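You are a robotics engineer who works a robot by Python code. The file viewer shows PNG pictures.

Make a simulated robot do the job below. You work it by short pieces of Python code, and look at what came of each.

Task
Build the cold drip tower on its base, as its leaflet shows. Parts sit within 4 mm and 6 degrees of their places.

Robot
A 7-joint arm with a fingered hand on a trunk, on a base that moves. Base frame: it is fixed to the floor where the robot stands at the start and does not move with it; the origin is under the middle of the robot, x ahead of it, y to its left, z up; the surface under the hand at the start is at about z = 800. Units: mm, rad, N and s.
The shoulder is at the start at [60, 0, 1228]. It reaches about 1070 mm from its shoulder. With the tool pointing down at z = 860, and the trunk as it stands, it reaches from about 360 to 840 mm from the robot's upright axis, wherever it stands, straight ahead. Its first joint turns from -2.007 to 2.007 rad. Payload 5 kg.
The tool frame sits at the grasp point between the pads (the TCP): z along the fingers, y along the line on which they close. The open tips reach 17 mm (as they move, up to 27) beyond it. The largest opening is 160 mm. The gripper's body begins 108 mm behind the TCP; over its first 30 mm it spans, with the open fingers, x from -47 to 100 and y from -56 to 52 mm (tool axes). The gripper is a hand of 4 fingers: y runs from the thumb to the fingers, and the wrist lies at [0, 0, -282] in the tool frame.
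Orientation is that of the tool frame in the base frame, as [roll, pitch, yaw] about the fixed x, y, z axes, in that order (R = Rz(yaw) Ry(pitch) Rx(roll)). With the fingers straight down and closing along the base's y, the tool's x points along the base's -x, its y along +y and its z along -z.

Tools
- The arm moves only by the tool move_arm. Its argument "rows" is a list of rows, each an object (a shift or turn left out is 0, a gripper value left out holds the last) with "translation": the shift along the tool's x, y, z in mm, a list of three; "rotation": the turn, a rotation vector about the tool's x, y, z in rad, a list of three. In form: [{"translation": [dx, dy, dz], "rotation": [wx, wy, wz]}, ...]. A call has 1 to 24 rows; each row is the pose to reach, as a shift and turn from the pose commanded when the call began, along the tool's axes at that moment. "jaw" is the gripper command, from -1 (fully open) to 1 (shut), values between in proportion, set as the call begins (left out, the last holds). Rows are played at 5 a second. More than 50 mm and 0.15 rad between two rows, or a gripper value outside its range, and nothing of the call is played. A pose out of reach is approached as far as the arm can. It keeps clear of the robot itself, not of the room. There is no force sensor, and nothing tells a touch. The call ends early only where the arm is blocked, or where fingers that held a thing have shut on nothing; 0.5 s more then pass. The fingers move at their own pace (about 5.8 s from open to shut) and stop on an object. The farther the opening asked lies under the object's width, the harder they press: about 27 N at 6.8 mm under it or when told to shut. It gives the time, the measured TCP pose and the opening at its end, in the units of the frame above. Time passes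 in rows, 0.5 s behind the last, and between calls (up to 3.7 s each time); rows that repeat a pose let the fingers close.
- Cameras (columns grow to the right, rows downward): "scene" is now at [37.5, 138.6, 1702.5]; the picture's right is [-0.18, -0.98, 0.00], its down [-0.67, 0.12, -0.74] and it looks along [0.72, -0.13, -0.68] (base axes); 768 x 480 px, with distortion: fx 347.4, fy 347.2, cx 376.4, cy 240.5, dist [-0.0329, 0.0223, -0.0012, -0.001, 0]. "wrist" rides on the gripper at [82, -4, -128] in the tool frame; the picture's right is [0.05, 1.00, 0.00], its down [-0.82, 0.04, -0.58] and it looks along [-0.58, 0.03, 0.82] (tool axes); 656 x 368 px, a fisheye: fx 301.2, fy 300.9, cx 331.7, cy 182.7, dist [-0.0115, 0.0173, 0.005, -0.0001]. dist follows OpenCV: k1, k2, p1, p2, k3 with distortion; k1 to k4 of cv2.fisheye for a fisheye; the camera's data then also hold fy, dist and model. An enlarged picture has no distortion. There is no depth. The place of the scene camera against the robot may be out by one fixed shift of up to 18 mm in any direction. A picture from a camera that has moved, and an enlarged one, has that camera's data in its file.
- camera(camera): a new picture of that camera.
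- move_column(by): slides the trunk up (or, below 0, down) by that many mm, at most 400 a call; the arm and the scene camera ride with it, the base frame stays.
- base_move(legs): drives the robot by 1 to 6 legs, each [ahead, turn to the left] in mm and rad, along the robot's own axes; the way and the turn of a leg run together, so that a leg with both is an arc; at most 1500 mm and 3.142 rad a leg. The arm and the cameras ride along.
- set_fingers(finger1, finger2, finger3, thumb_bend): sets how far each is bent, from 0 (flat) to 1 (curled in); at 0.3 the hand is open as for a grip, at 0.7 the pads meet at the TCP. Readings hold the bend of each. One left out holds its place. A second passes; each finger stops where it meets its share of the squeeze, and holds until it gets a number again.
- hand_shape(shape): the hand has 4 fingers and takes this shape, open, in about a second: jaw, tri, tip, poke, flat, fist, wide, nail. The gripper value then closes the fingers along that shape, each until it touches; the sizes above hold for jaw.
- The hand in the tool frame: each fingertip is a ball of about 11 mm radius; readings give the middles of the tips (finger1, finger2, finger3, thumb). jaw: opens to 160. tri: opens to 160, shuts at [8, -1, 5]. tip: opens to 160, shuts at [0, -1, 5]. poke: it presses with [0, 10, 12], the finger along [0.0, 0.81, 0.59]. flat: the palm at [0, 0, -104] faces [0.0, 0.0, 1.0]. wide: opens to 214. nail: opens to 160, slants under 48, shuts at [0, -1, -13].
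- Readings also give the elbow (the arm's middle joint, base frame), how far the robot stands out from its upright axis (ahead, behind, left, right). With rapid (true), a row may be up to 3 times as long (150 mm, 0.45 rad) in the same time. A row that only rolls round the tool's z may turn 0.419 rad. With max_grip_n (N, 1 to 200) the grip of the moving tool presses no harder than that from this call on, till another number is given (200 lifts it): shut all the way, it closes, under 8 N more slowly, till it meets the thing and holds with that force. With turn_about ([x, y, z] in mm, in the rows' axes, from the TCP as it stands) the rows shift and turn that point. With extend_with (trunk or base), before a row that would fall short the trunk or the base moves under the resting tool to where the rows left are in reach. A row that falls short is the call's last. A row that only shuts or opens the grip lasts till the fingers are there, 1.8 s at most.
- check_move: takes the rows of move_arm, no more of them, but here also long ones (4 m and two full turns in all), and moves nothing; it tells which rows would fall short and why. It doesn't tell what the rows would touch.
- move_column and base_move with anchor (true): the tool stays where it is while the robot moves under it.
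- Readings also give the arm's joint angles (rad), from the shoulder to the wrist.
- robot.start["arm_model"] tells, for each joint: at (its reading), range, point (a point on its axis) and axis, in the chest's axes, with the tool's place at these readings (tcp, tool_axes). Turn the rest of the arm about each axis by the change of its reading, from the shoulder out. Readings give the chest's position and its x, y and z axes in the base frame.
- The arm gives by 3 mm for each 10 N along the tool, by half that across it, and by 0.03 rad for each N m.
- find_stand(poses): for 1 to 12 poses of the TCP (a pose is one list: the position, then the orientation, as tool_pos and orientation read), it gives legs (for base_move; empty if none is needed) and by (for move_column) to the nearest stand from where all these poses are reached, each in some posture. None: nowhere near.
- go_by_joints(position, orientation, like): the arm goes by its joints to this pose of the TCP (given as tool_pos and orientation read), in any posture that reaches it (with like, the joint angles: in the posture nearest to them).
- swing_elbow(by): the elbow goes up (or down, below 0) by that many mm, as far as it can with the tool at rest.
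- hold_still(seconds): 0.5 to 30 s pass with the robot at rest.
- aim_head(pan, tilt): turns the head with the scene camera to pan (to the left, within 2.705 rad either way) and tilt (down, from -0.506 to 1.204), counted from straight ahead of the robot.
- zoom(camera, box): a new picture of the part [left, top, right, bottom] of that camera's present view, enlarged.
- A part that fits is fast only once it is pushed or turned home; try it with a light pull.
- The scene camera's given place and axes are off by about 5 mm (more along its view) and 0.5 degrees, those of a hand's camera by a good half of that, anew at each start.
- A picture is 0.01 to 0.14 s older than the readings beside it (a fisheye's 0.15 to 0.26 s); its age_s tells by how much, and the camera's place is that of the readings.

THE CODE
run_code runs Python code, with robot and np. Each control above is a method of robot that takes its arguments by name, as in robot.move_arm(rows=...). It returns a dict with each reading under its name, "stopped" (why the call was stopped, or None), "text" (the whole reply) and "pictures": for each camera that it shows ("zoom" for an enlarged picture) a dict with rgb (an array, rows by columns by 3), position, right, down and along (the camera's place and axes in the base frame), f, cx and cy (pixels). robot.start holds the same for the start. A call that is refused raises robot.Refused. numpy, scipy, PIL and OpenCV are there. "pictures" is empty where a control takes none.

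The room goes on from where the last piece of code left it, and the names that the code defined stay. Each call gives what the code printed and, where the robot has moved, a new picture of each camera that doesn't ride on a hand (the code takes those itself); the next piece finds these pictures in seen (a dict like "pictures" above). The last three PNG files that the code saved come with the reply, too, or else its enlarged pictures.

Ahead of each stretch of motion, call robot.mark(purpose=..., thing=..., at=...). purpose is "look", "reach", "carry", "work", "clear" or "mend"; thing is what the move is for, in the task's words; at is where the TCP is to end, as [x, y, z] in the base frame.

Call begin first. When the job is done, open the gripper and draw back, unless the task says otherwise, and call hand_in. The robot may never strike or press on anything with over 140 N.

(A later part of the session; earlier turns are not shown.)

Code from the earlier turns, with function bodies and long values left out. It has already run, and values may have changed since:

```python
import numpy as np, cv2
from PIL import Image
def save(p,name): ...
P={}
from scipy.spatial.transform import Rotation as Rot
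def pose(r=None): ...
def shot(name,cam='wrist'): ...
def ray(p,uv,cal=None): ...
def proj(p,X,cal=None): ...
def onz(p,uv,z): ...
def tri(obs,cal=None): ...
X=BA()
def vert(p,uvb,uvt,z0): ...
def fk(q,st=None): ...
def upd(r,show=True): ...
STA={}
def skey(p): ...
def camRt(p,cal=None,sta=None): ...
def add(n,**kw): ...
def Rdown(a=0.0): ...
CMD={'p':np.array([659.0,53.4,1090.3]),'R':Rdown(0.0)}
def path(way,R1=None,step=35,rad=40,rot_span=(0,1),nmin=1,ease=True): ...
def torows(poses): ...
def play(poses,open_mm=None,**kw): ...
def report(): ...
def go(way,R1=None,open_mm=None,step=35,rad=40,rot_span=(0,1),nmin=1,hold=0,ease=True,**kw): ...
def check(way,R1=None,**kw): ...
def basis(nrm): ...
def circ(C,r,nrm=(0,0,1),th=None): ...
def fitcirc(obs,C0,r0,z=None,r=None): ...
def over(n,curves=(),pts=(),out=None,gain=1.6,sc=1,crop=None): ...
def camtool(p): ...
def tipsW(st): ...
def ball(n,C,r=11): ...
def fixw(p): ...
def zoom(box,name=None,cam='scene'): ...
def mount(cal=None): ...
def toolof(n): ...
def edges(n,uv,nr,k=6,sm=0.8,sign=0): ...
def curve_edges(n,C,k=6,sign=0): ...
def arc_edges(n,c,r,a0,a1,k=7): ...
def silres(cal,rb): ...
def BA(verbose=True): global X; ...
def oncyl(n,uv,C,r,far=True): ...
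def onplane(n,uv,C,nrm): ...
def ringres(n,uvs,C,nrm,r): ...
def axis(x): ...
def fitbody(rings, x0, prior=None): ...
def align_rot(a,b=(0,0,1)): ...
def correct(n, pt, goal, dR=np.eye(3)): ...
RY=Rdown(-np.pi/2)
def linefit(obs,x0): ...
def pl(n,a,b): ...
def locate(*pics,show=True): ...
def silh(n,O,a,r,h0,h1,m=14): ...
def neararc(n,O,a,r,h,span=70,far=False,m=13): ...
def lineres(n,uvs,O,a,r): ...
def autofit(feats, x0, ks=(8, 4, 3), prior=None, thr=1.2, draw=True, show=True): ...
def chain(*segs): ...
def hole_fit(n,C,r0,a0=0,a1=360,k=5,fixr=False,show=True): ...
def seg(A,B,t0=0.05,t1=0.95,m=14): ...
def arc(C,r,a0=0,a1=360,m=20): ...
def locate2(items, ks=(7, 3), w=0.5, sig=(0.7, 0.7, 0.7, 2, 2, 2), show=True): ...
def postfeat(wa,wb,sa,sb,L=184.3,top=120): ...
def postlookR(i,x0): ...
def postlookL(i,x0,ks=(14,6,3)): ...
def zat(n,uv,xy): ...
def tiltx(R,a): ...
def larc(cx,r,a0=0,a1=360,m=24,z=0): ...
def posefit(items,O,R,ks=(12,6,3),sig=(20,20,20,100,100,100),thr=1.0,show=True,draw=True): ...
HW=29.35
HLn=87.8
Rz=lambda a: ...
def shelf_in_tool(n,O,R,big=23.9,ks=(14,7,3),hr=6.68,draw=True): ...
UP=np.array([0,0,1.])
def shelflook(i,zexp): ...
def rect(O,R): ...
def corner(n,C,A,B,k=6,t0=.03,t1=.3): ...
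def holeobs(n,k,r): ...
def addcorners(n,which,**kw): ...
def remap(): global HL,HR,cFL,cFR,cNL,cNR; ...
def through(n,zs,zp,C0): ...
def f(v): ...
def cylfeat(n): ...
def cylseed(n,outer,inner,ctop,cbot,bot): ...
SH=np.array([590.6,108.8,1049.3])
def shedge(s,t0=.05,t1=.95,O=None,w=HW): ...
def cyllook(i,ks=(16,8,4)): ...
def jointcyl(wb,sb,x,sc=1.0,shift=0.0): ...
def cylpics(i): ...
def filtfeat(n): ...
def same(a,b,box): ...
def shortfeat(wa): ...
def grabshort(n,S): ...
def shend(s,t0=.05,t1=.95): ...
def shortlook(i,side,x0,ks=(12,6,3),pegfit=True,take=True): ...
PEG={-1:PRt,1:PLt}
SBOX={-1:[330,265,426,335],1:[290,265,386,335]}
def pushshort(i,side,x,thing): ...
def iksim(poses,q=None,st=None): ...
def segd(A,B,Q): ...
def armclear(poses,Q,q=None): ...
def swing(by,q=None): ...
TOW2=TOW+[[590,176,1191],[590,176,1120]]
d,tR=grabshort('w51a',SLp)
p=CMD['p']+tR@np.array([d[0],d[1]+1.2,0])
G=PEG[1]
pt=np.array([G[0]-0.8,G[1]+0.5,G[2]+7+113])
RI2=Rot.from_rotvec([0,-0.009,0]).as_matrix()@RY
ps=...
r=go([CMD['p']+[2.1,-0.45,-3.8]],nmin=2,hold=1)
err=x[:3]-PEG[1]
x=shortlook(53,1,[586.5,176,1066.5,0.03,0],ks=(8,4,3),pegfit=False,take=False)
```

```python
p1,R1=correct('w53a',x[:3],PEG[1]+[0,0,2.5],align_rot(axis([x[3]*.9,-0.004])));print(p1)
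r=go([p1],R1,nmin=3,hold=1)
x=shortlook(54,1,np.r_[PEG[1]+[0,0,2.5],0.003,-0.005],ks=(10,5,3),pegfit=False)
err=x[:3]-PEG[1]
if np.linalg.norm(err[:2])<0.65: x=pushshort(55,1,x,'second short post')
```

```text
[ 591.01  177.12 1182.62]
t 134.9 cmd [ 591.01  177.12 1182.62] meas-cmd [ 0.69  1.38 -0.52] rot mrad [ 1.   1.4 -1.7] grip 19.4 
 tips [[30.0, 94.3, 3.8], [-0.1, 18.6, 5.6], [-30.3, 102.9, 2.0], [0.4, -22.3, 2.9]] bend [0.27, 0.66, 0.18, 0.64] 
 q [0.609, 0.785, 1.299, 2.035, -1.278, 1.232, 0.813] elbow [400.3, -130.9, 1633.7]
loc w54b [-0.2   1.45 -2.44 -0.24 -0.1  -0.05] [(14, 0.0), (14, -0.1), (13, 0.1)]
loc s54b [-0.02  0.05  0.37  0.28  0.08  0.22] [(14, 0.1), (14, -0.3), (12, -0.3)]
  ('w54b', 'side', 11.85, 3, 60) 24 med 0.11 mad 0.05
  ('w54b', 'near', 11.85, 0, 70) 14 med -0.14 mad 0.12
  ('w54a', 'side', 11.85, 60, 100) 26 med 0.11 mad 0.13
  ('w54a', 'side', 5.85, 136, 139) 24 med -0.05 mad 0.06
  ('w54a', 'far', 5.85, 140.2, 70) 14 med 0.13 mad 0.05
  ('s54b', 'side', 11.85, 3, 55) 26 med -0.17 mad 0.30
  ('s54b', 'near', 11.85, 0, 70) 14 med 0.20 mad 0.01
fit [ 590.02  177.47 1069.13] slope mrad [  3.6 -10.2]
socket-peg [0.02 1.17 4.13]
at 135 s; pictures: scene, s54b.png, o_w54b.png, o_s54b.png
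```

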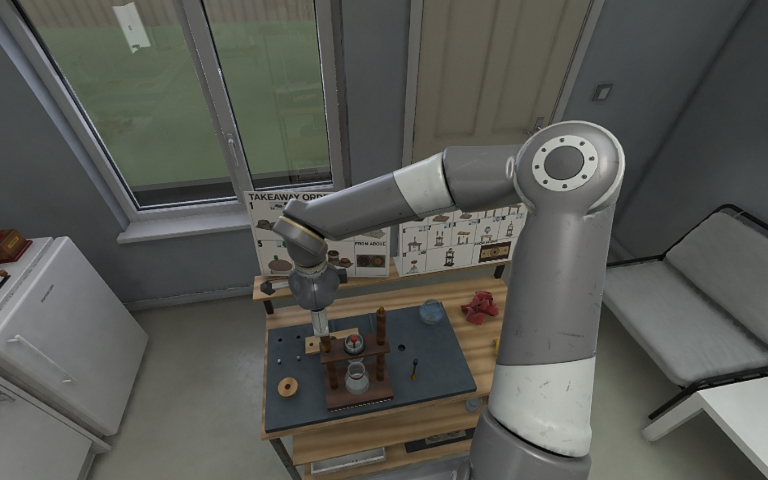

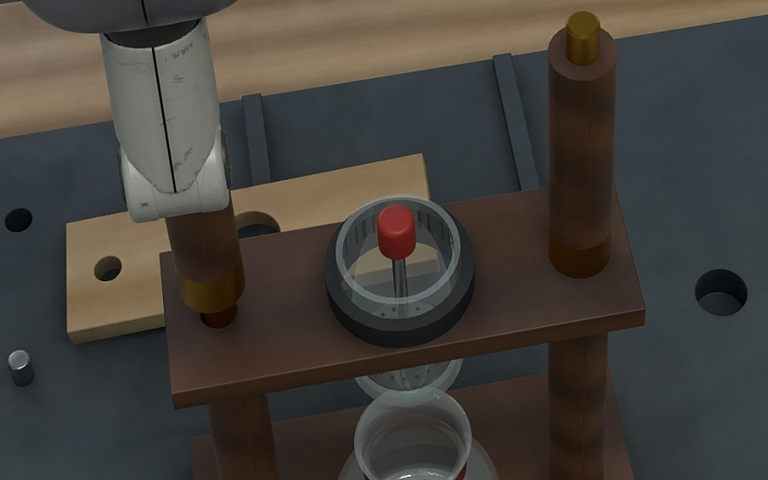

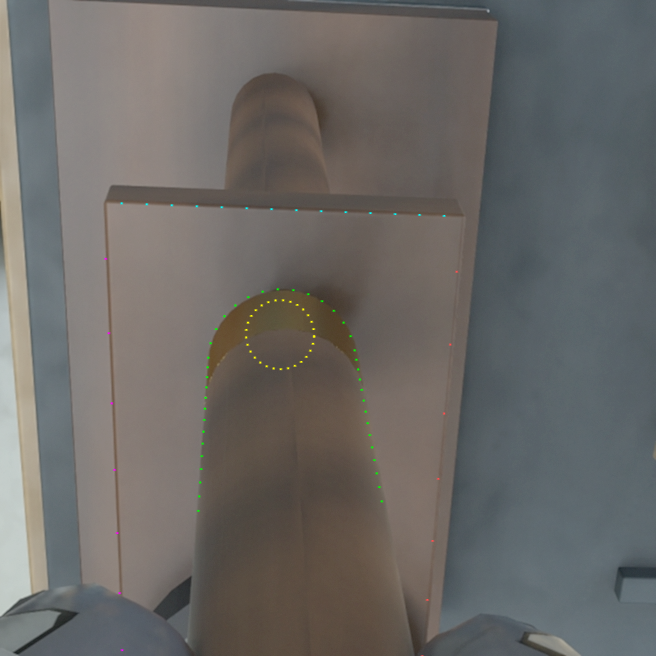

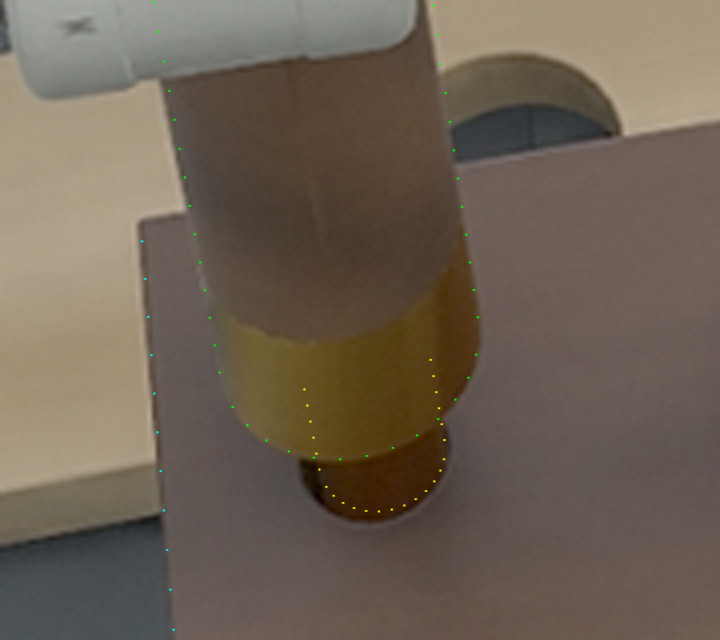

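```python
r=go([CMD['p']+[0,-1.25,-2]],nmin=1,hold=1)
x=shortlook(55,1,np.r_[PEG[1]+[0,0,2.2],0.003,-0.008],ks=(8,4,3),pegfit=False)
err=x[:3]-PEG[1]
if np.linalg.norm(err[:2])<0.65: x=pushshort(56,1,x,'second short post')
```

```text
t 135.5 cmd [ 591.01  175.87 1180.62] meas-cmd [ 0.99 -0.57  0.98] rot mrad [-1.   0.4 -2.7] grip 19.4 
 tips [[30.0, 94.3, 3.8], [-0.1, 18.6, 5.6], [-30.3, 102.9, 2.0], [0.4, -22.3, 2.9]] bend [0.27, 0.66, 0.18, 0.64] 
 q [0.614, 0.785, 1.297, 2.039, -1.279, 1.227, 0.813] elbow [400.0, -129.8, 1634.1]
loc w55b [-0.66 -4.28  7.41  0.15 -0.24 -0.05] [(14, -0.0), (14, 0.0), (13, -0.0)]
loc s55b [-0.03  0.05  0.39  0.29  0.03  0.31] [(14, 0.1), (14, -0.3), (11, -0.2)]
  ('w55b', 'side', 11.85, 3, 60) 24 med -0.16 mad 0.10
  ('w55b', 'near', 11.85, 0, 70) 3 med 0.16 mad 0.01
  ('w55a', 'side', 11.85, 60, 100) 21 med 0.00 mad 0.34
  ('w55a', 'side', 5.85, 136, 139) 19 med 0.01 mad 0.14
  ('w55a', 'far', 5.85, 140.2, 70) 8 med -0.11 mad 0.21
  ('s55b', 'side', 11.85, 3, 55) 26 med -0.01 mad 0.10
  ('s55b', 'near', 11.85, 0, 70) 14 med -0.03 mad 0.06
fit [ 589.21  174.84 1068.44] slope mrad [8.9 8.4]
socket-peg [-0.79 -1.46  3.44]
at 135 s; pictures: scene, s55b.png, o_w55b.png, o_s55b.png
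```

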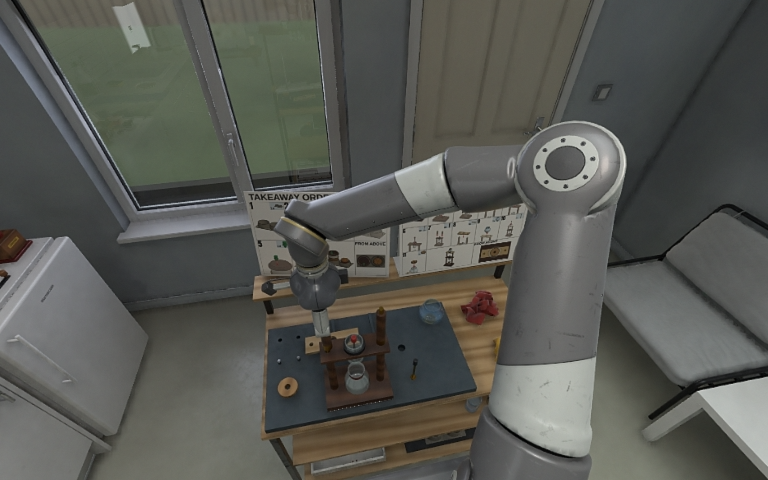

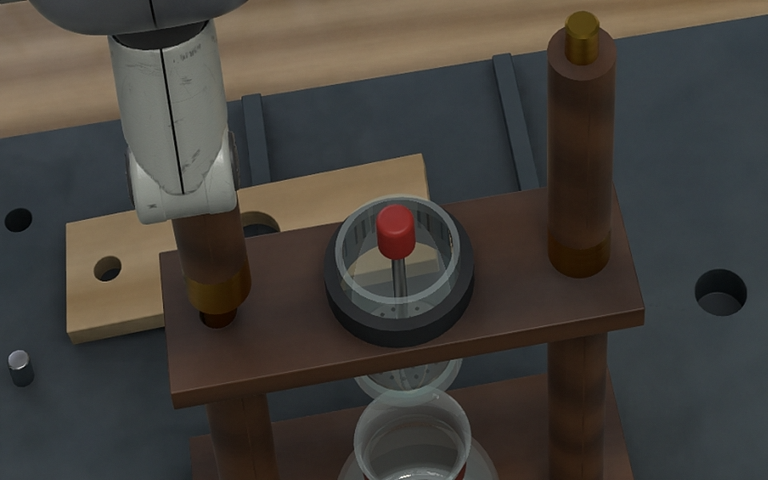

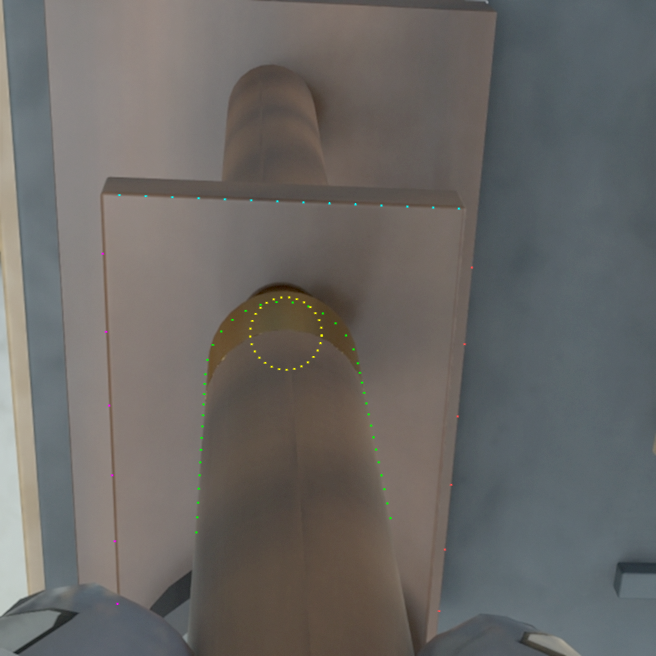

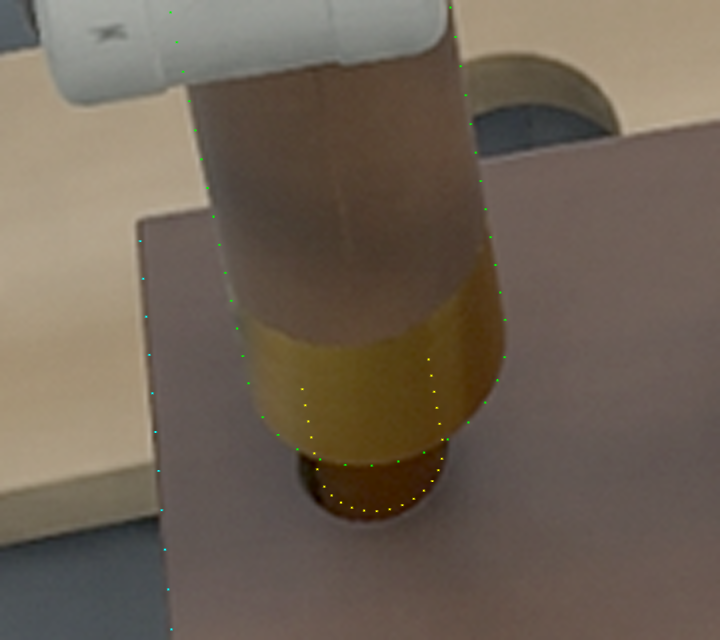

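```python
def regwL(wb,init):
    STA[P[wb]['_k']]=init.copy()
    locate2([(wb,shend(1)),(wb,shedge(1,.65,.98))],ks=(10,6,3),sig=(1.5,1.5,.8,2,2,2),show=False)
    locate2([(wb,shend(1)),(wb,shedge(-1,.65,.98)),(wb,shedge(1,.65,.98))],ks=(5,3,2),sig=(1.5,1.5,1.5,2,2,2))
def shortlookL(i,x0,take=True,ks=(8,4,3)):
    wa,wb,sb='w%da'%i,'w%db'%i,'s%db'%i;G=PEG[1]
    if take: zoom([215,20,445,250],wa,'wrist');zoom([270,40,390,130],wb,'wrist');zoom(SBOX[1],sb)
    regwL(wb,np.zeros(6))
    locate2([(sb,shend(1,.3,.95)),(sb,shend(-1,.4,.95)),(sb,shedge(1,.65,.98,SH-[0,0,11.8]))],ks=(5,4,3),show=False)
    tp,tR=toolof(wb);print('by hand pose',tp+tR@Po-G)
    x=autofit([(wb,'side',11.85,3,60),(wb,'near',11.85,0,70),(wa,'side',11.85,60,100),(wa,'side',5.85,136,139),(wa,'far',5.85,140.2,70),(sb,'side',11.85,3,55),(sb,'near',11.85,0,70)],np.r_[tp+tR@Po,x0[3:]],ks=ks,draw=False,show=False)
    O,a=x[:3],axis(x[3:]);B=np.r_[G[:2],SH[2]]
    over(wb,[np.concatenate(silh(wb,O,a,11.85,0,60)+[neararc(wb,O,a,11.85,0)]),arc(B,5.85,m=30),shend(1),shedge(1),shedge(-1)])
    c=proj(sb,G).astype(int)
    over(sb,[np.concatenate(silh(sb,O,a,11.85,0,60)+[neararc(sb,O,a,11.85,0)]),np.concatenate(silh(sb,B,UP,5.85,0,14,6)+[neararc(sb,B,UP,5.85,0)]),shend(1)],crop=[max(0,c[0]-90),max(0,c[1]-90),c[0]+90,c[1]+70],sc=4)
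    print('socket-peg',O-G,x[3:]*1000);return x
tp,tR=toolof('w54b');Po=tR.T@(np.array([590.02,177.47,1069.13])-tp);print(Po)
x=shortlookL(55,[0,0,0,.004,-.008],take=False)
```

```text
[  0.31  -7.01 115.95]
loc w55b [ 0.74  0.01 -2.45  0.09  0.15  0.28] [(14, -0.0), (14, -0.0), (14, 0.0)]
by hand pose [ 0.35 -0.49  2.14]
socket-peg [ 0.43 -0.99  1.68] [ 3.14 -8.49]
at 135 s; pictures: o_w55b.png, o_s55b.png
```

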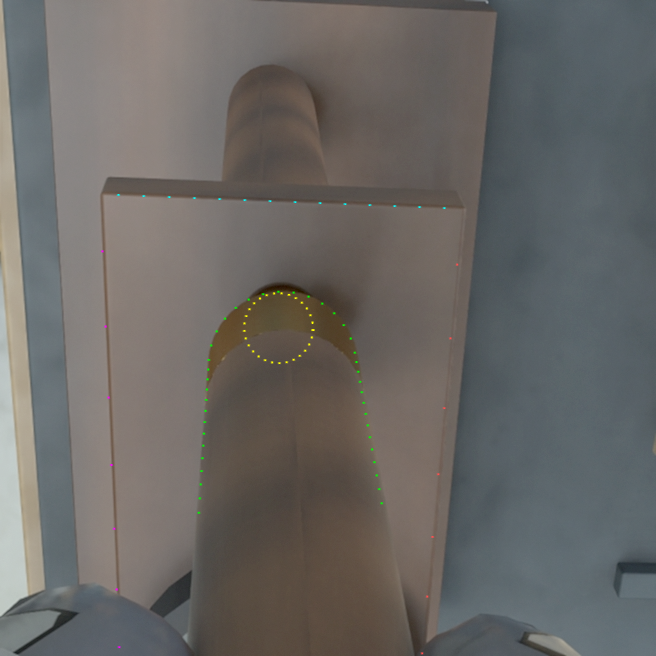

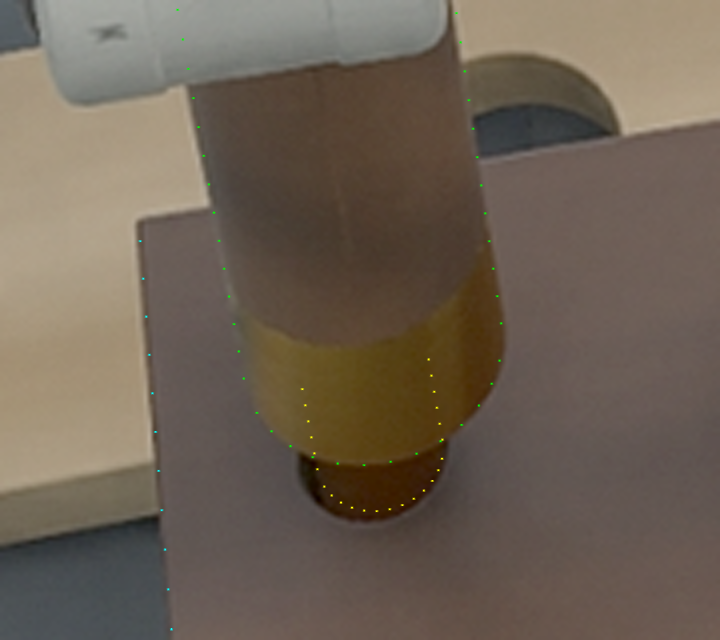

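```python
r=go([CMD['p']+[-0.35,0.3,0]],nmin=1,hold=3)
x=shortlookL(56,[0,0,0,.004,-.008])
err=x[:3]-PEG[1]
def pushL(i,x):
    err=x[:3]-PEG[1];p=CMD['p']-[err[0],err[1],0];D=x[2]-SH[2]+2
    robot.mark(purpose='work',thing='second short post',at=list(p-[0,0,D]))
    r=play([(p-[0,0,d],CMD['R']) for d in (0.6,2,4,7,11,15,D-1,D)])
    return shortlookL(i,x,ks=(12,6,3))
if np.linalg.norm(err[:2])<0.65: x=pushL(57,x)
```

```text
t 136.3 cmd [ 590.66  176.17 1180.62] meas-cmd [ 1.54 -0.77  0.48] rot mrad [-0.   1.4 -1.7] grip 19.5 
 tips [[30.0, 94.3, 3.8], [-0.1, 17.9, 5.7], [-30.3, 102.9, 2.0], [0.0, -23.2, 2.7]] bend [0.27, 0.66, 0.18, 0.64] 
 q [0.613, 0.785, 1.295, 2.039, -1.279, 1.227, 0.813] elbow [402.1, -130.9, 1631.7]
loc w56b [ 0.76  0.48 -2.09 -0.12  0.06  0.47] [(14, 0.0), (13, -0.0), (14, 0.2)]
by hand pose [ 0.5  -0.91  1.6 ]
socket-peg [ 0.57 -1.03  1.51] [ 3.11 -9.31]
at 136 s; pictures: scene, s56b.png, o_w56b.png, o_s56b.png
```

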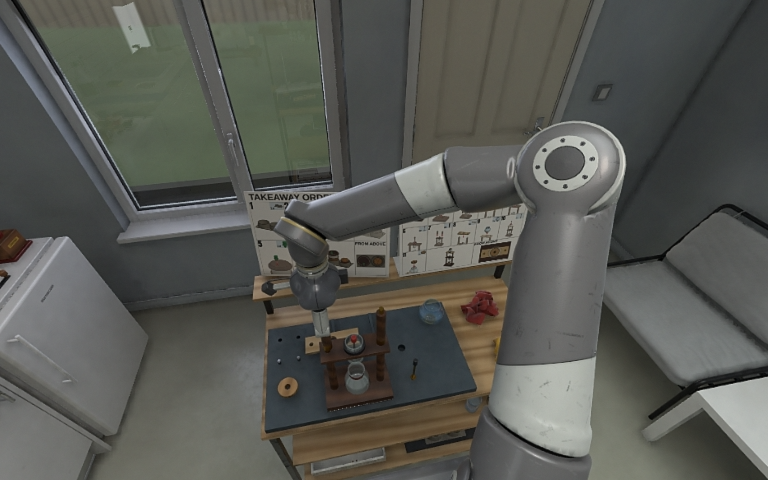

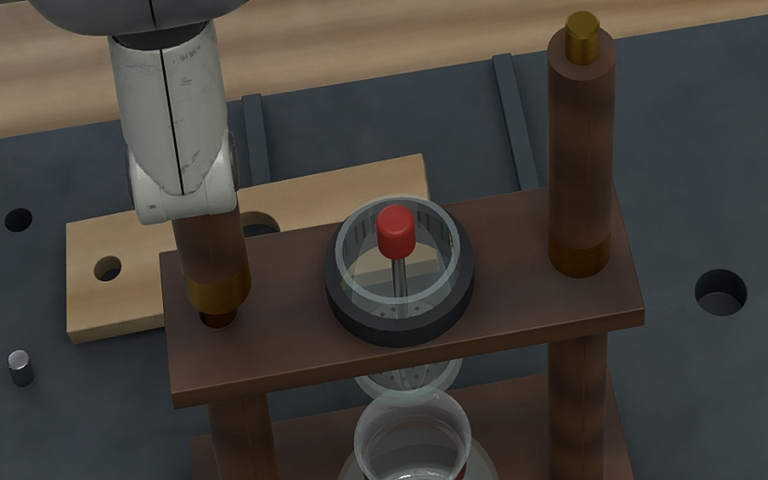

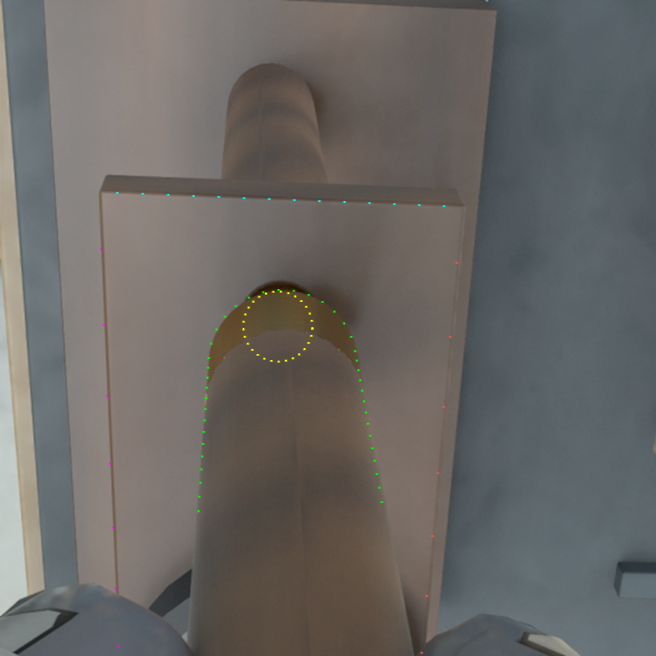

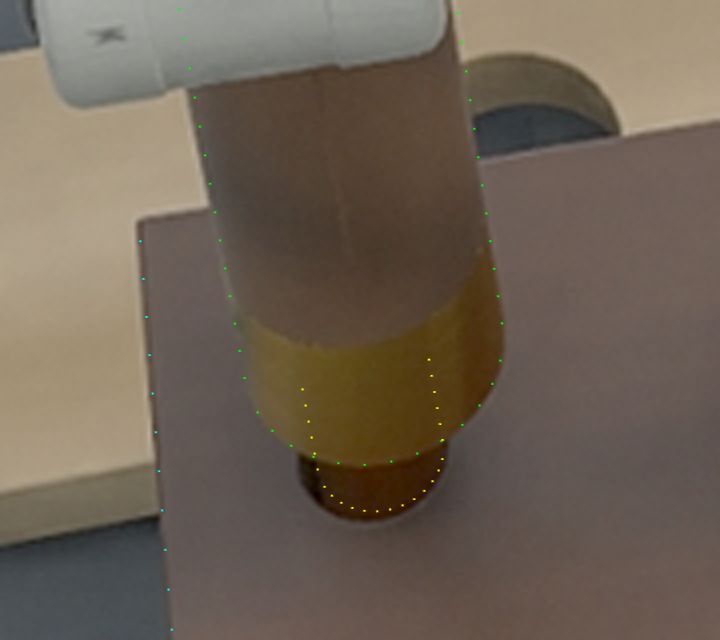

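```python
PEG[1][1]=176.1
r=go([CMD['p']+[-0.5,0.7,0]],nmin=1,hold=2)
x=shortlookL(57,[0,0,0,.004,-.008])
err=x[:3]-PEG[1]
if np.linalg.norm(err[:2])<0.65: x=pushL(58,x)
```

```text
t 137.0 cmd [ 590.16  176.87 1180.62] meas-cmd [ 0.64 -0.67 -0.72] rot mrad [-0.   1.4 -1.7] grip 19.5 
 tips [[30.0, 94.3, 3.8], [-0.1, 17.9, 5.7], [-30.3, 102.9, 2.0], [0.0, -23.2, 2.7]] bend [0.27, 0.66, 0.18, 0.64] 
 q [0.609, 0.785, 1.295, 2.039, -1.279, 1.227, 0.817] elbow [404.3, -129.7, 1632.6]
loc w57b [ 1.18  0.56 -2.23 -0.13  0.21  0.3 ] [(14, 0.0), (13, 0.0), (14, 0.0)]
by hand pose [-0.15  0.6   1.23]
socket-peg [-0.03  0.51  1.08] [  1.7  -10.12]
t 138.9 cmd [ 590.2   176.36 1161.84] meas-cmd [ 1.8  -0.46 -0.94] rot mrad [ 1.  -1.6 -1.7] grip 19.9 
 tips [[30.0, 94.3, 3.8], [-0.1, 17.9, 5.7], [-30.3, 102.9, 2.0], [-0.7, -22.1, 3.6]] bend [0.27, 0.66, 0.18, 0.64] 
 q [0.593, 0.817, 1.265, 2.049, -1.316, 1.201, 0.852] elbow [411.0, -133.1, 1625.6]
loc w58b [-0.9  -0.33  0.64  0.02 -0.46  0.22] [(14, 0.0), (14, -0.0), (13, -0.0)]
by hand pose [ -0.8   -1.66 -20.59]
socket-peg [ -0.13  -0.26 -16.42] [-6.75  1.46]
at 139 s; pictures: scene, s58b.png, o_w58b.png, o_s58b.png
```

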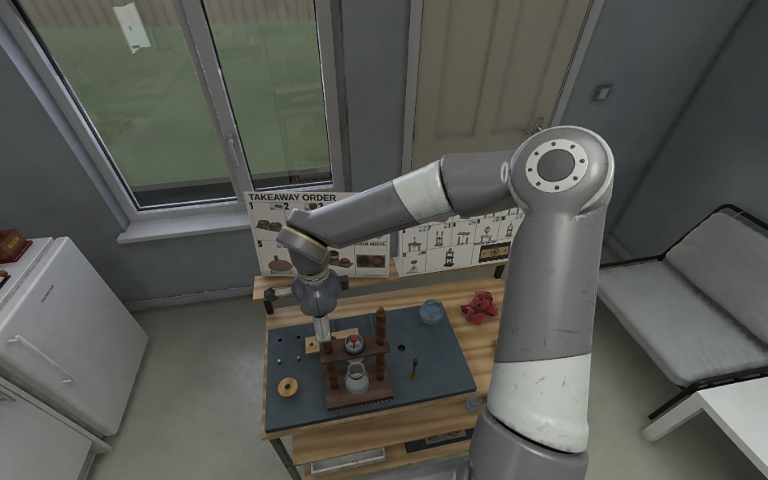

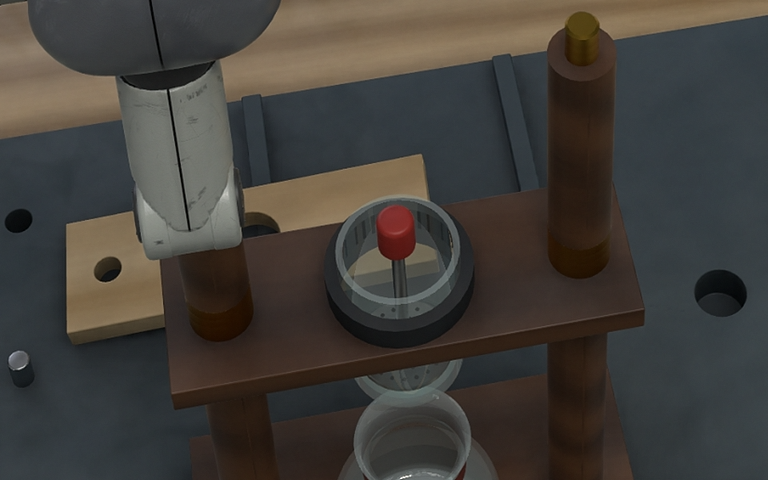

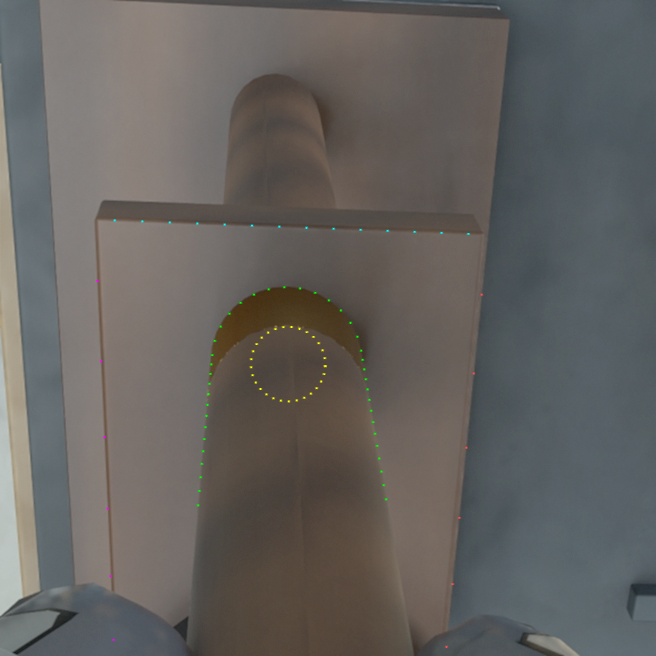

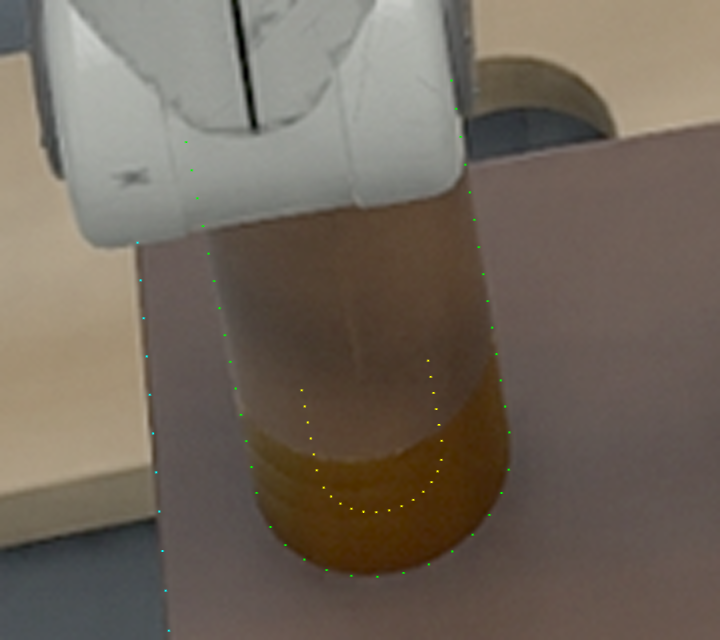

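```python
p=CMD['p'].copy()
robot.mark(purpose='clear',thing='second short post',at=list(p+[0,0,62]))
r=upd(robot.hand_shape(shape='jaw'),False);report()
zoom([215,20,445,250],'w59a','wrist');zoom([380,0,600,220],'w59c','wrist');zoom([296,295,400,375],'s59b')
LhL,LhR=X['lsh_hL'],X['lsh_hR'];LC=(LhL+LhR)/2
ex=(LhL-LhR)/np.linalg.norm(LhL-LhR);ey=np.cross([0,0,1],ex);ey/=np.linalg.norm(ey);ez=np.cross(ex,ey);LR_=np.c_[ex,ey,ez]
print(LC,LR_,np.linalg.norm(LhL-LhR))
print('rail',onz('s10a',(402,264),830.4),onz('s10a',(420.5,419),830.4),onz('s10a',(395,264.5),830.4))
RL=tiltx(np.c_[ex,-ey,-ez],-0.025);print(RL)
tl=LC+ex*9-ez*4-RL@np.array([0,-1.3,5.3])+[-1.5,0.3,0];print(tl)
way=[[p[0],p[1],1224],[tl[0],tl[1]+4,1224],tl+ez*40,tl+ez*12]
ps=path(way,RL,step=36,rad=28,rot_span=(.15,.6));print(len(ps))
o=armclear(ps[::2]+[ps[-1],(tl,RL)],TOW2)
o=armclear([ps[8],ps[12],ps[16],ps[-1],(tl,RL)],TOW2)
print(robot.check_move(rows=torows(ps))['text'])
```

```text
t 139.8 cmd [ 590.2   176.36 1161.84] meas-cmd [ 1.1  -1.66 -0.44] rot mrad [ 2.   0.4 -0.7] grip 159.4 
 tips [[30.9, 91.1, 6.2], [0.1, 80.1, 10.2], [-30.3, 91.7, 6.5], [0.6, -88.3, 6.7]] bend [0.29, 0.35, 0.29, 0.31] 
 q [0.592, 0.819, 1.264, 2.051, -1.318, 1.199, 0.853] elbow [410.6, -128.1, 1621.5]
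[748.72 168.88 842.88] [[ 0.03 -1.    0.  ]
 [ 0.99  0.03  0.11]
 [-0.11  0.    0.99]] 136.59389725890227
rail [840.21 160.2  830.4 ] [715.98 159.24 830.4 ] [840.65 164.86 830.4 ]
[[ 0.03  1.    0.02]
 [ 0.99 -0.03 -0.11]
 [-0.11  0.02 -0.99]]
[748.68 178.23 843.21]
21
clearance upper, elbow, forearm, hand [119.  40.  43.  32.] end q [ 0.13  1.5   0.8   1.26 -1.6   1.11  0.75] elbow [ 536.  -24. 1366.]
clearance upper, elbow, forearm, hand [121.  43.  45.  59.] end q [ 0.12  1.49  0.78  1.26 -1.58  1.1   0.75] elbow [ 536.  -21. 1369.]
every row is in reach
fingertips at the last pose, as now bent (base frame): [[842.0, 206.0, 848.0], [830.0, 176.0, 847.0], [840.0, 147.0, 855.0], [662.0, 182.0, 847.0]]
at 140 s; pictures: scene, w59a.png, w59c.png, s59b.png
```

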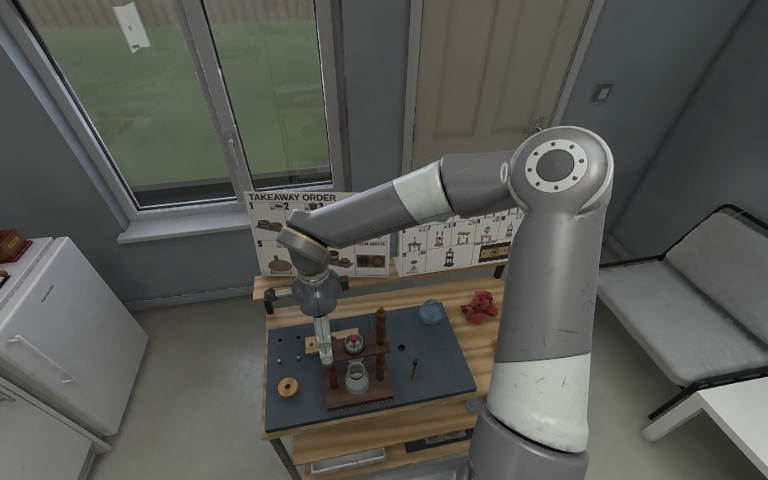

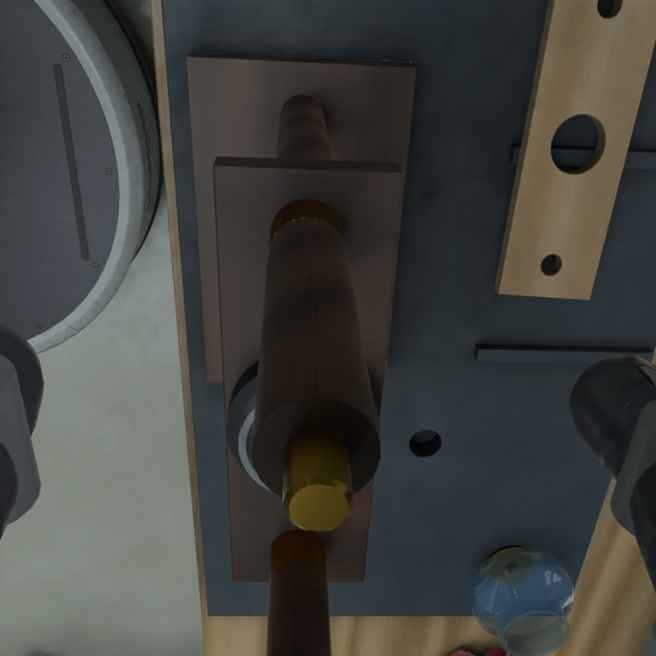

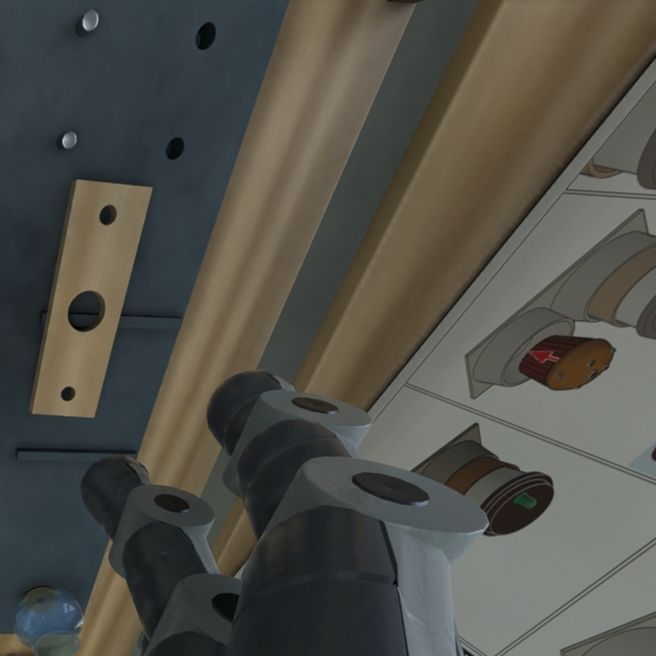

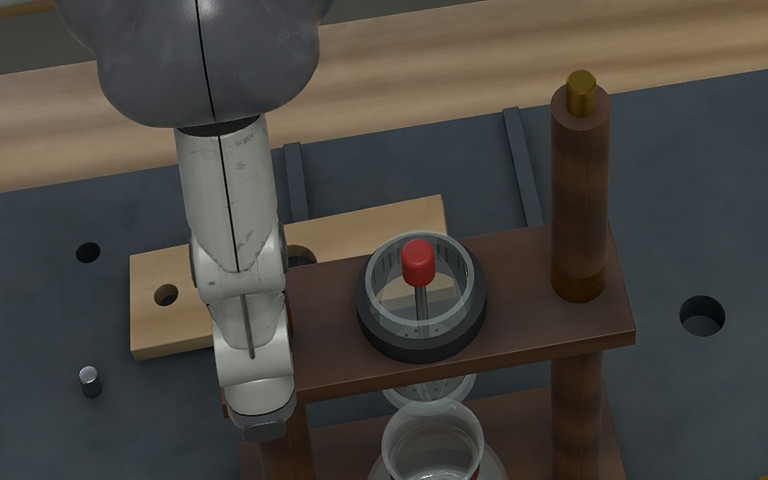

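```python
robot.mark(purpose='reach',thing='light shelf',at=list(tl))
r=play(ps+[ps[-1]]*2,open_mm=76)
zoom([190,0,470,280],'w60a','wrist');zoom([280,270,440,390],'s60b')
def light_in_tool(n,O,R,ks=(14,7,3),draw=True):
    it=[(n,larc(68,6.7)),(n,larc(-68,6.7)),(n,larc(0,LB,m=40)),(n,seg([-HLn,HW,0],[HLn,HW,0])),(n,seg([-HLn,-HW,0],[HLn,-HW,0])),(n,seg([-HLn,HW,0],[-HLn,-HW,0]))]
    O,R=posefit(it,O,R,ks=ks,draw=draw);tp,tR=toolof(n)
    print(tp,'shelf in tool',tR.T@(O-tp),'tips in shelf\n',(tp+np.array(P[n]['st']['fingertips'])@tR.T-O)@R)
    return tR.T@(O-tp),tR.T@R
LB=np.mean(ringres('s2a',[(467,343),(529.5,331),(500,310.5),(496,364.5)],LC,ez,0));print(LB)
Lo,LRt=light_in_tool('w60a',LC,LR_)
```

```text
t 144.6 cmd [748.72 179.55 855.14] meas-cmd [ 1.58 -0.55 -1.84] rot mrad [2.3 0.3 5.4] grip 75.2 
 tips [[30.3, 48.0, 6.0], [-0.7, 48.4, 5.5], [-30.2, 47.4, 5.7], [-0.4, -49.8, 4.3]] bend [0.51, 0.51, 0.51, 0.51] 
 q [0.141, 1.491, 0.81, 1.272, -1.604, 1.133, 0.742] elbow [536.6, -27.0, 1370.6]
16.06810773487251
pose [747.15 167.81 845.4 ] rot mrad [  -7.1  104.8 1542.1] [(24, -0.7, 0.7), (24, -0.4, 0.4), (40, -1.0, 1.0), (14, -0.4, 0.4), (14, 0.4, 0.4), (14, 0.2, 0.2)]
[750.85 177.88 852.75] shelf in tool [-9.32 -3.62  8.33] tips in shelf
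 [[ 39.7  -51.52   3.05]
 [  8.71 -51.96   3.66]
 [-20.79 -51.     3.54]
 [  8.86  46.25   3.23]]
at 145 s; pictures: scene, w60a.png, s60b.png, o_w60a.png
```

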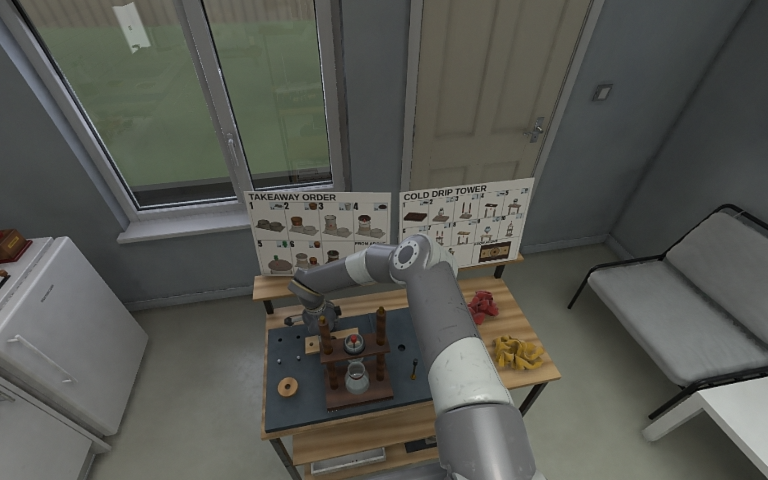

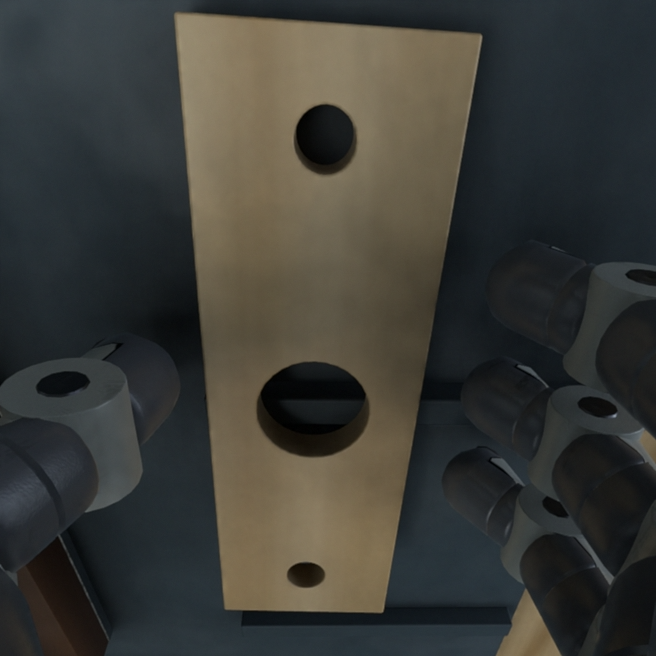

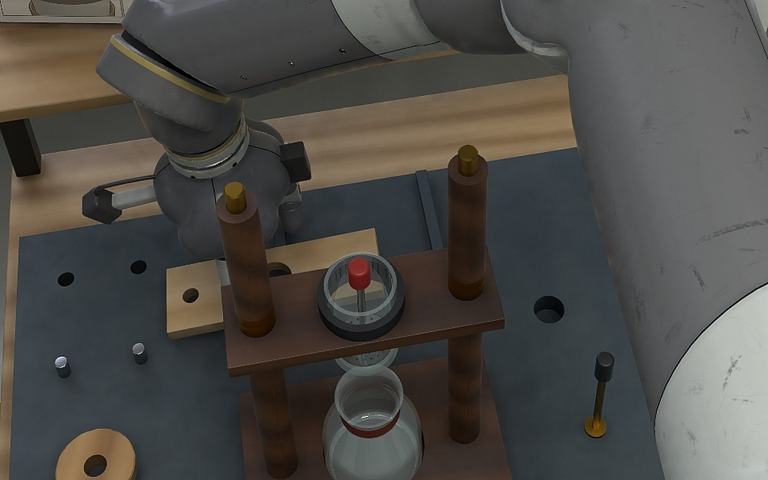

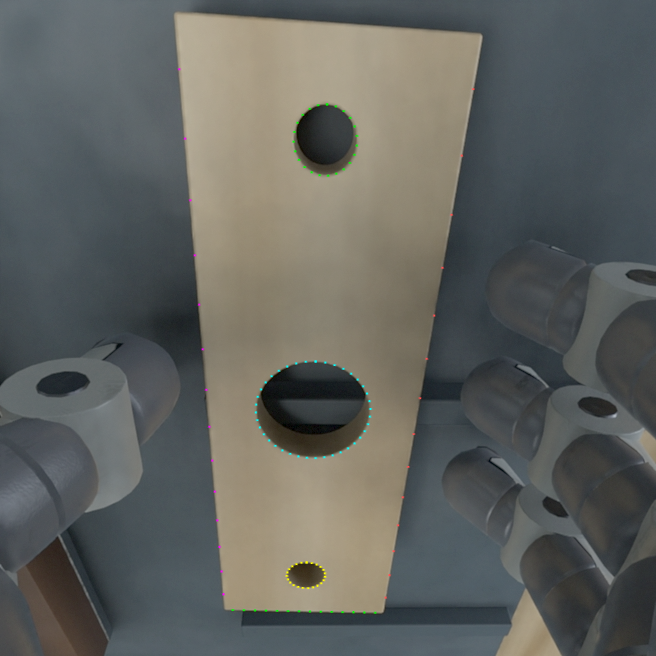

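```python
LB=15.8
p=CMD['p']+ey*2.6-ez*6.4
robot.mark(purpose='reach',thing='light shelf',at=list(p))
r=go([p],nmin=1)
r=play([(p,CMD['R'])],open_mm=0,max_grip_n=22)
zoom([190,0,470,280],'w61a','wrist')
tp,tR=toolof('w61a');Lo,LRt=light_in_tool('w61a',tp+tR@(Lo+[0,2.5,-6.4]),tR@LRt)
zoom([305,290,401,380],'s61b')
locate2([('s61b',shend(1,.1,.95)),('s61b',shend(-1,.3,.95)),('s61b',shedge(1,.02,.98,SH-[0,0,11.8]))],ks=(6,4,3))
PG=[]
for sd in (-1,1):
    x=autofit([('s61b','side',11.85,5,115),('s61b','near',11.85,0,70),('s61b','far',5.85,140.2,70),('s61b','side',5.85,130,138)],np.r_[PEG[sd][:2],SH[2],0,0],prior=lambda x:[(x[2]-SH[2])*5],draw=False,show=False)
    PG.append(x[:3]+axis(x[3:])*141);print(x[:3],x[3:]*1000,PG[-1])
```

```text
t 145.2 cmd [746.1  178.93 848.78] meas-cmd [ 2.4   1.37 -1.78] rot mrad [2.4 1.3 2.3] grip 75.2 
 tips [[30.3, 48.0, 6.0], [-0.7, 48.4, 5.5], [-30.2, 47.4, 5.7], [-0.4, -49.8, 4.3]] bend [0.51, 0.51, 0.51, 0.51] 
 q [0.14, 1.499, 0.805, 1.271, -1.607, 1.122, 0.752] elbow [537.2, -27.8, 1367.6]
t 146.9 cmd [746.1  178.93 848.78] meas-cmd [ 2.4   1.37 -1.78] rot mrad [2.4 1.3 2.3] grip 54.7 
 tips [[29.9, 37.3, 6.1], [-0.1, 36.8, 6.5], [-29.3, 37.6, 6.0], [-0.5, -40.2, 2.8]] bend [0.57, 0.57, 0.57, 0.56] 
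 q [0.14, 1.499, 0.805, 1.271, -1.607, 1.122, 0.752] elbow [537.2, -27.8, 1367.6]
pose [746.79 169.05 845.73] rot mrad [   3.4  102.7 1537.2] [(22, -0.6, 0.6), (24, -0.5, 0.5), (40, -0.1, 0.2), (13, -0.3, 0.5), (12, 0.4, 0.4), (14, 0.2, 0.2)]
[748.9  179.28 846.55] shelf in tool [-10.14  -1.84   1.87] tips in shelf
 [[ 40.18 -39.08  -3.38]
 [ 10.18 -38.71  -3.65]
 [-19.02 -39.62  -2.99]
 [  9.48  38.36  -1.99]]
loc s61b [-0.01  0.05  0.32  0.21  0.08  0.07] [(14, 0.5), (14, -0.5), (14, -0.2)]
[ 590.41   40.08 1049.3 ] [ 1.21 -0.17] [ 590.58   40.06 1190.3 ]
[ 589.5   175.95 1049.3 ] [ 2.55 -1.02] [ 589.86  175.81 1190.3 ]
at 147 s; pictures: scene, w61a.png, o_w61a.png, s61b.png
```

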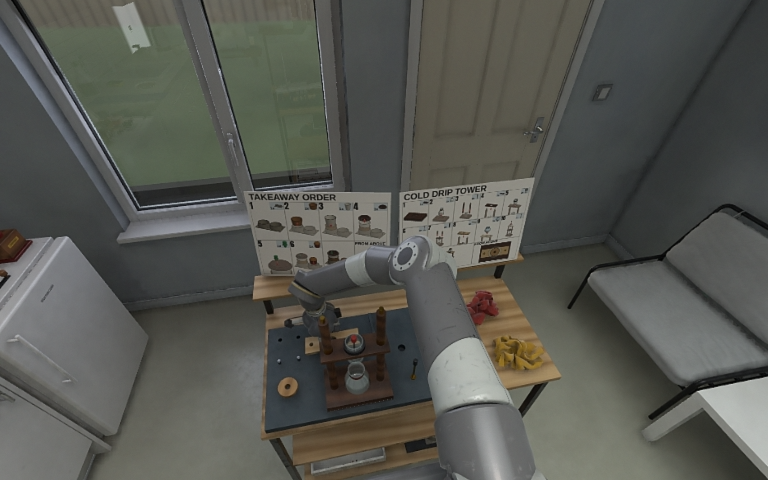

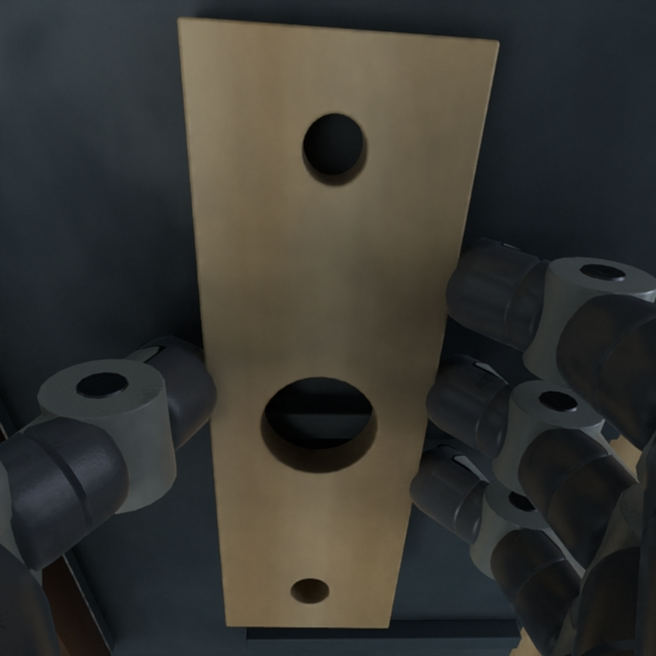

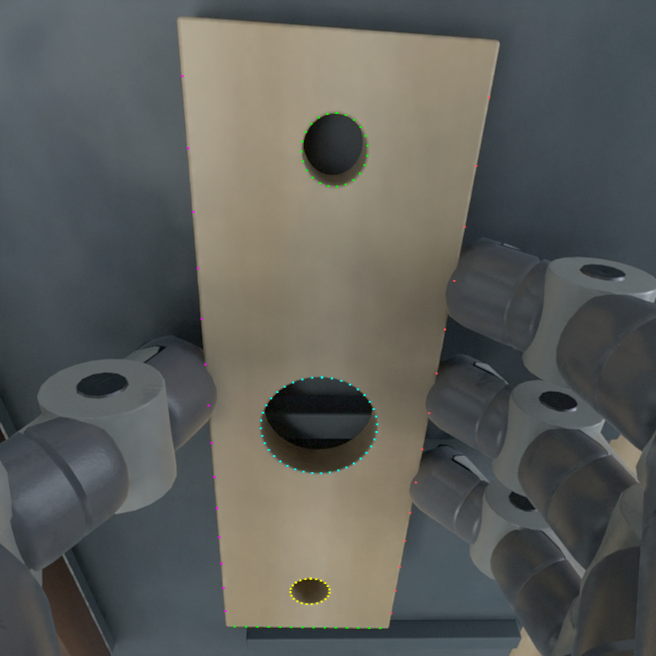

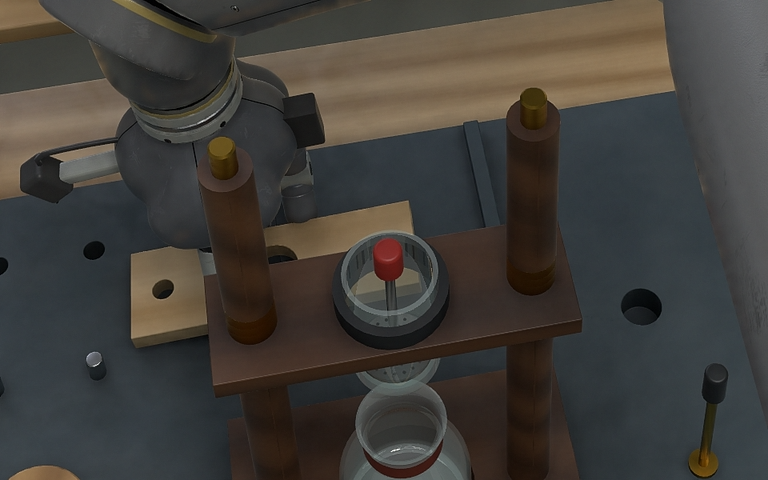

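```python
PR=np.array([590.5,40.06,1190.6]);PL=np.array([589.7,175.8,1190.6]);TC=(PR+PL)/2;TA=np.arctan2(*(PL-PR)[1::-1])
Rt=Rz(TA-0.002)@LRt.T;pt=TC+[0,0,19]-Rt@Lo-[1.5,0,-0.5];print(pt,TA)
p=CMD['p'].copy()
ps=chain(dict(way=[p+[0,0,6]],ease=False),dict(way=[[p[0],p[1],1245],[pt[0],pt[1],1245],pt],R1=Rt,step=38,rad=55,rot_span=(.2,.7)));print(len(ps))
o=armclear(ps[::3]+[ps[-1]],TOW2)
robot.mark(purpose='carry',thing='light shelf',at=list(pt-[0,0,23]))
r=play(ps+[ps[-1]]*2)
zoom([190,0,470,280],'w62a','wrist');zoom([295,10,375,80],'w62b','wrist');zoom([305,280,401,370],'s62b')
```

```text
[ 590.31  118.09 1211.97] 1.576689878714675
21
clearance upper, elbow, forearm, hand [129.  50.  49.  57.] end q [ 0.81  0.71  1.37  2.07 -1.19  1.26  0.63] elbow [ 356. -161. 1655.]
t 151.7 cmd [ 590.31  118.09 1211.97] meas-cmd [-0.31  0.81  0.13] rot mrad [ 1.8  1.9 -1.7] grip 54.5 
 tips [[29.9, 37.3, 6.1], [-0.1, 36.8, 6.5], [-29.3, 37.6, 6.0], [-0.5, -40.2, 2.8]] bend [0.57, 0.57, 0.57, 0.56] 
 q [0.81, 0.733, 1.384, 2.063, -1.215, 1.271, 0.635] elbow [360.1, -162.4, 1652.7]
at 152 s; pictures: scene, w62a.png, w62b.png, s62b.png
```

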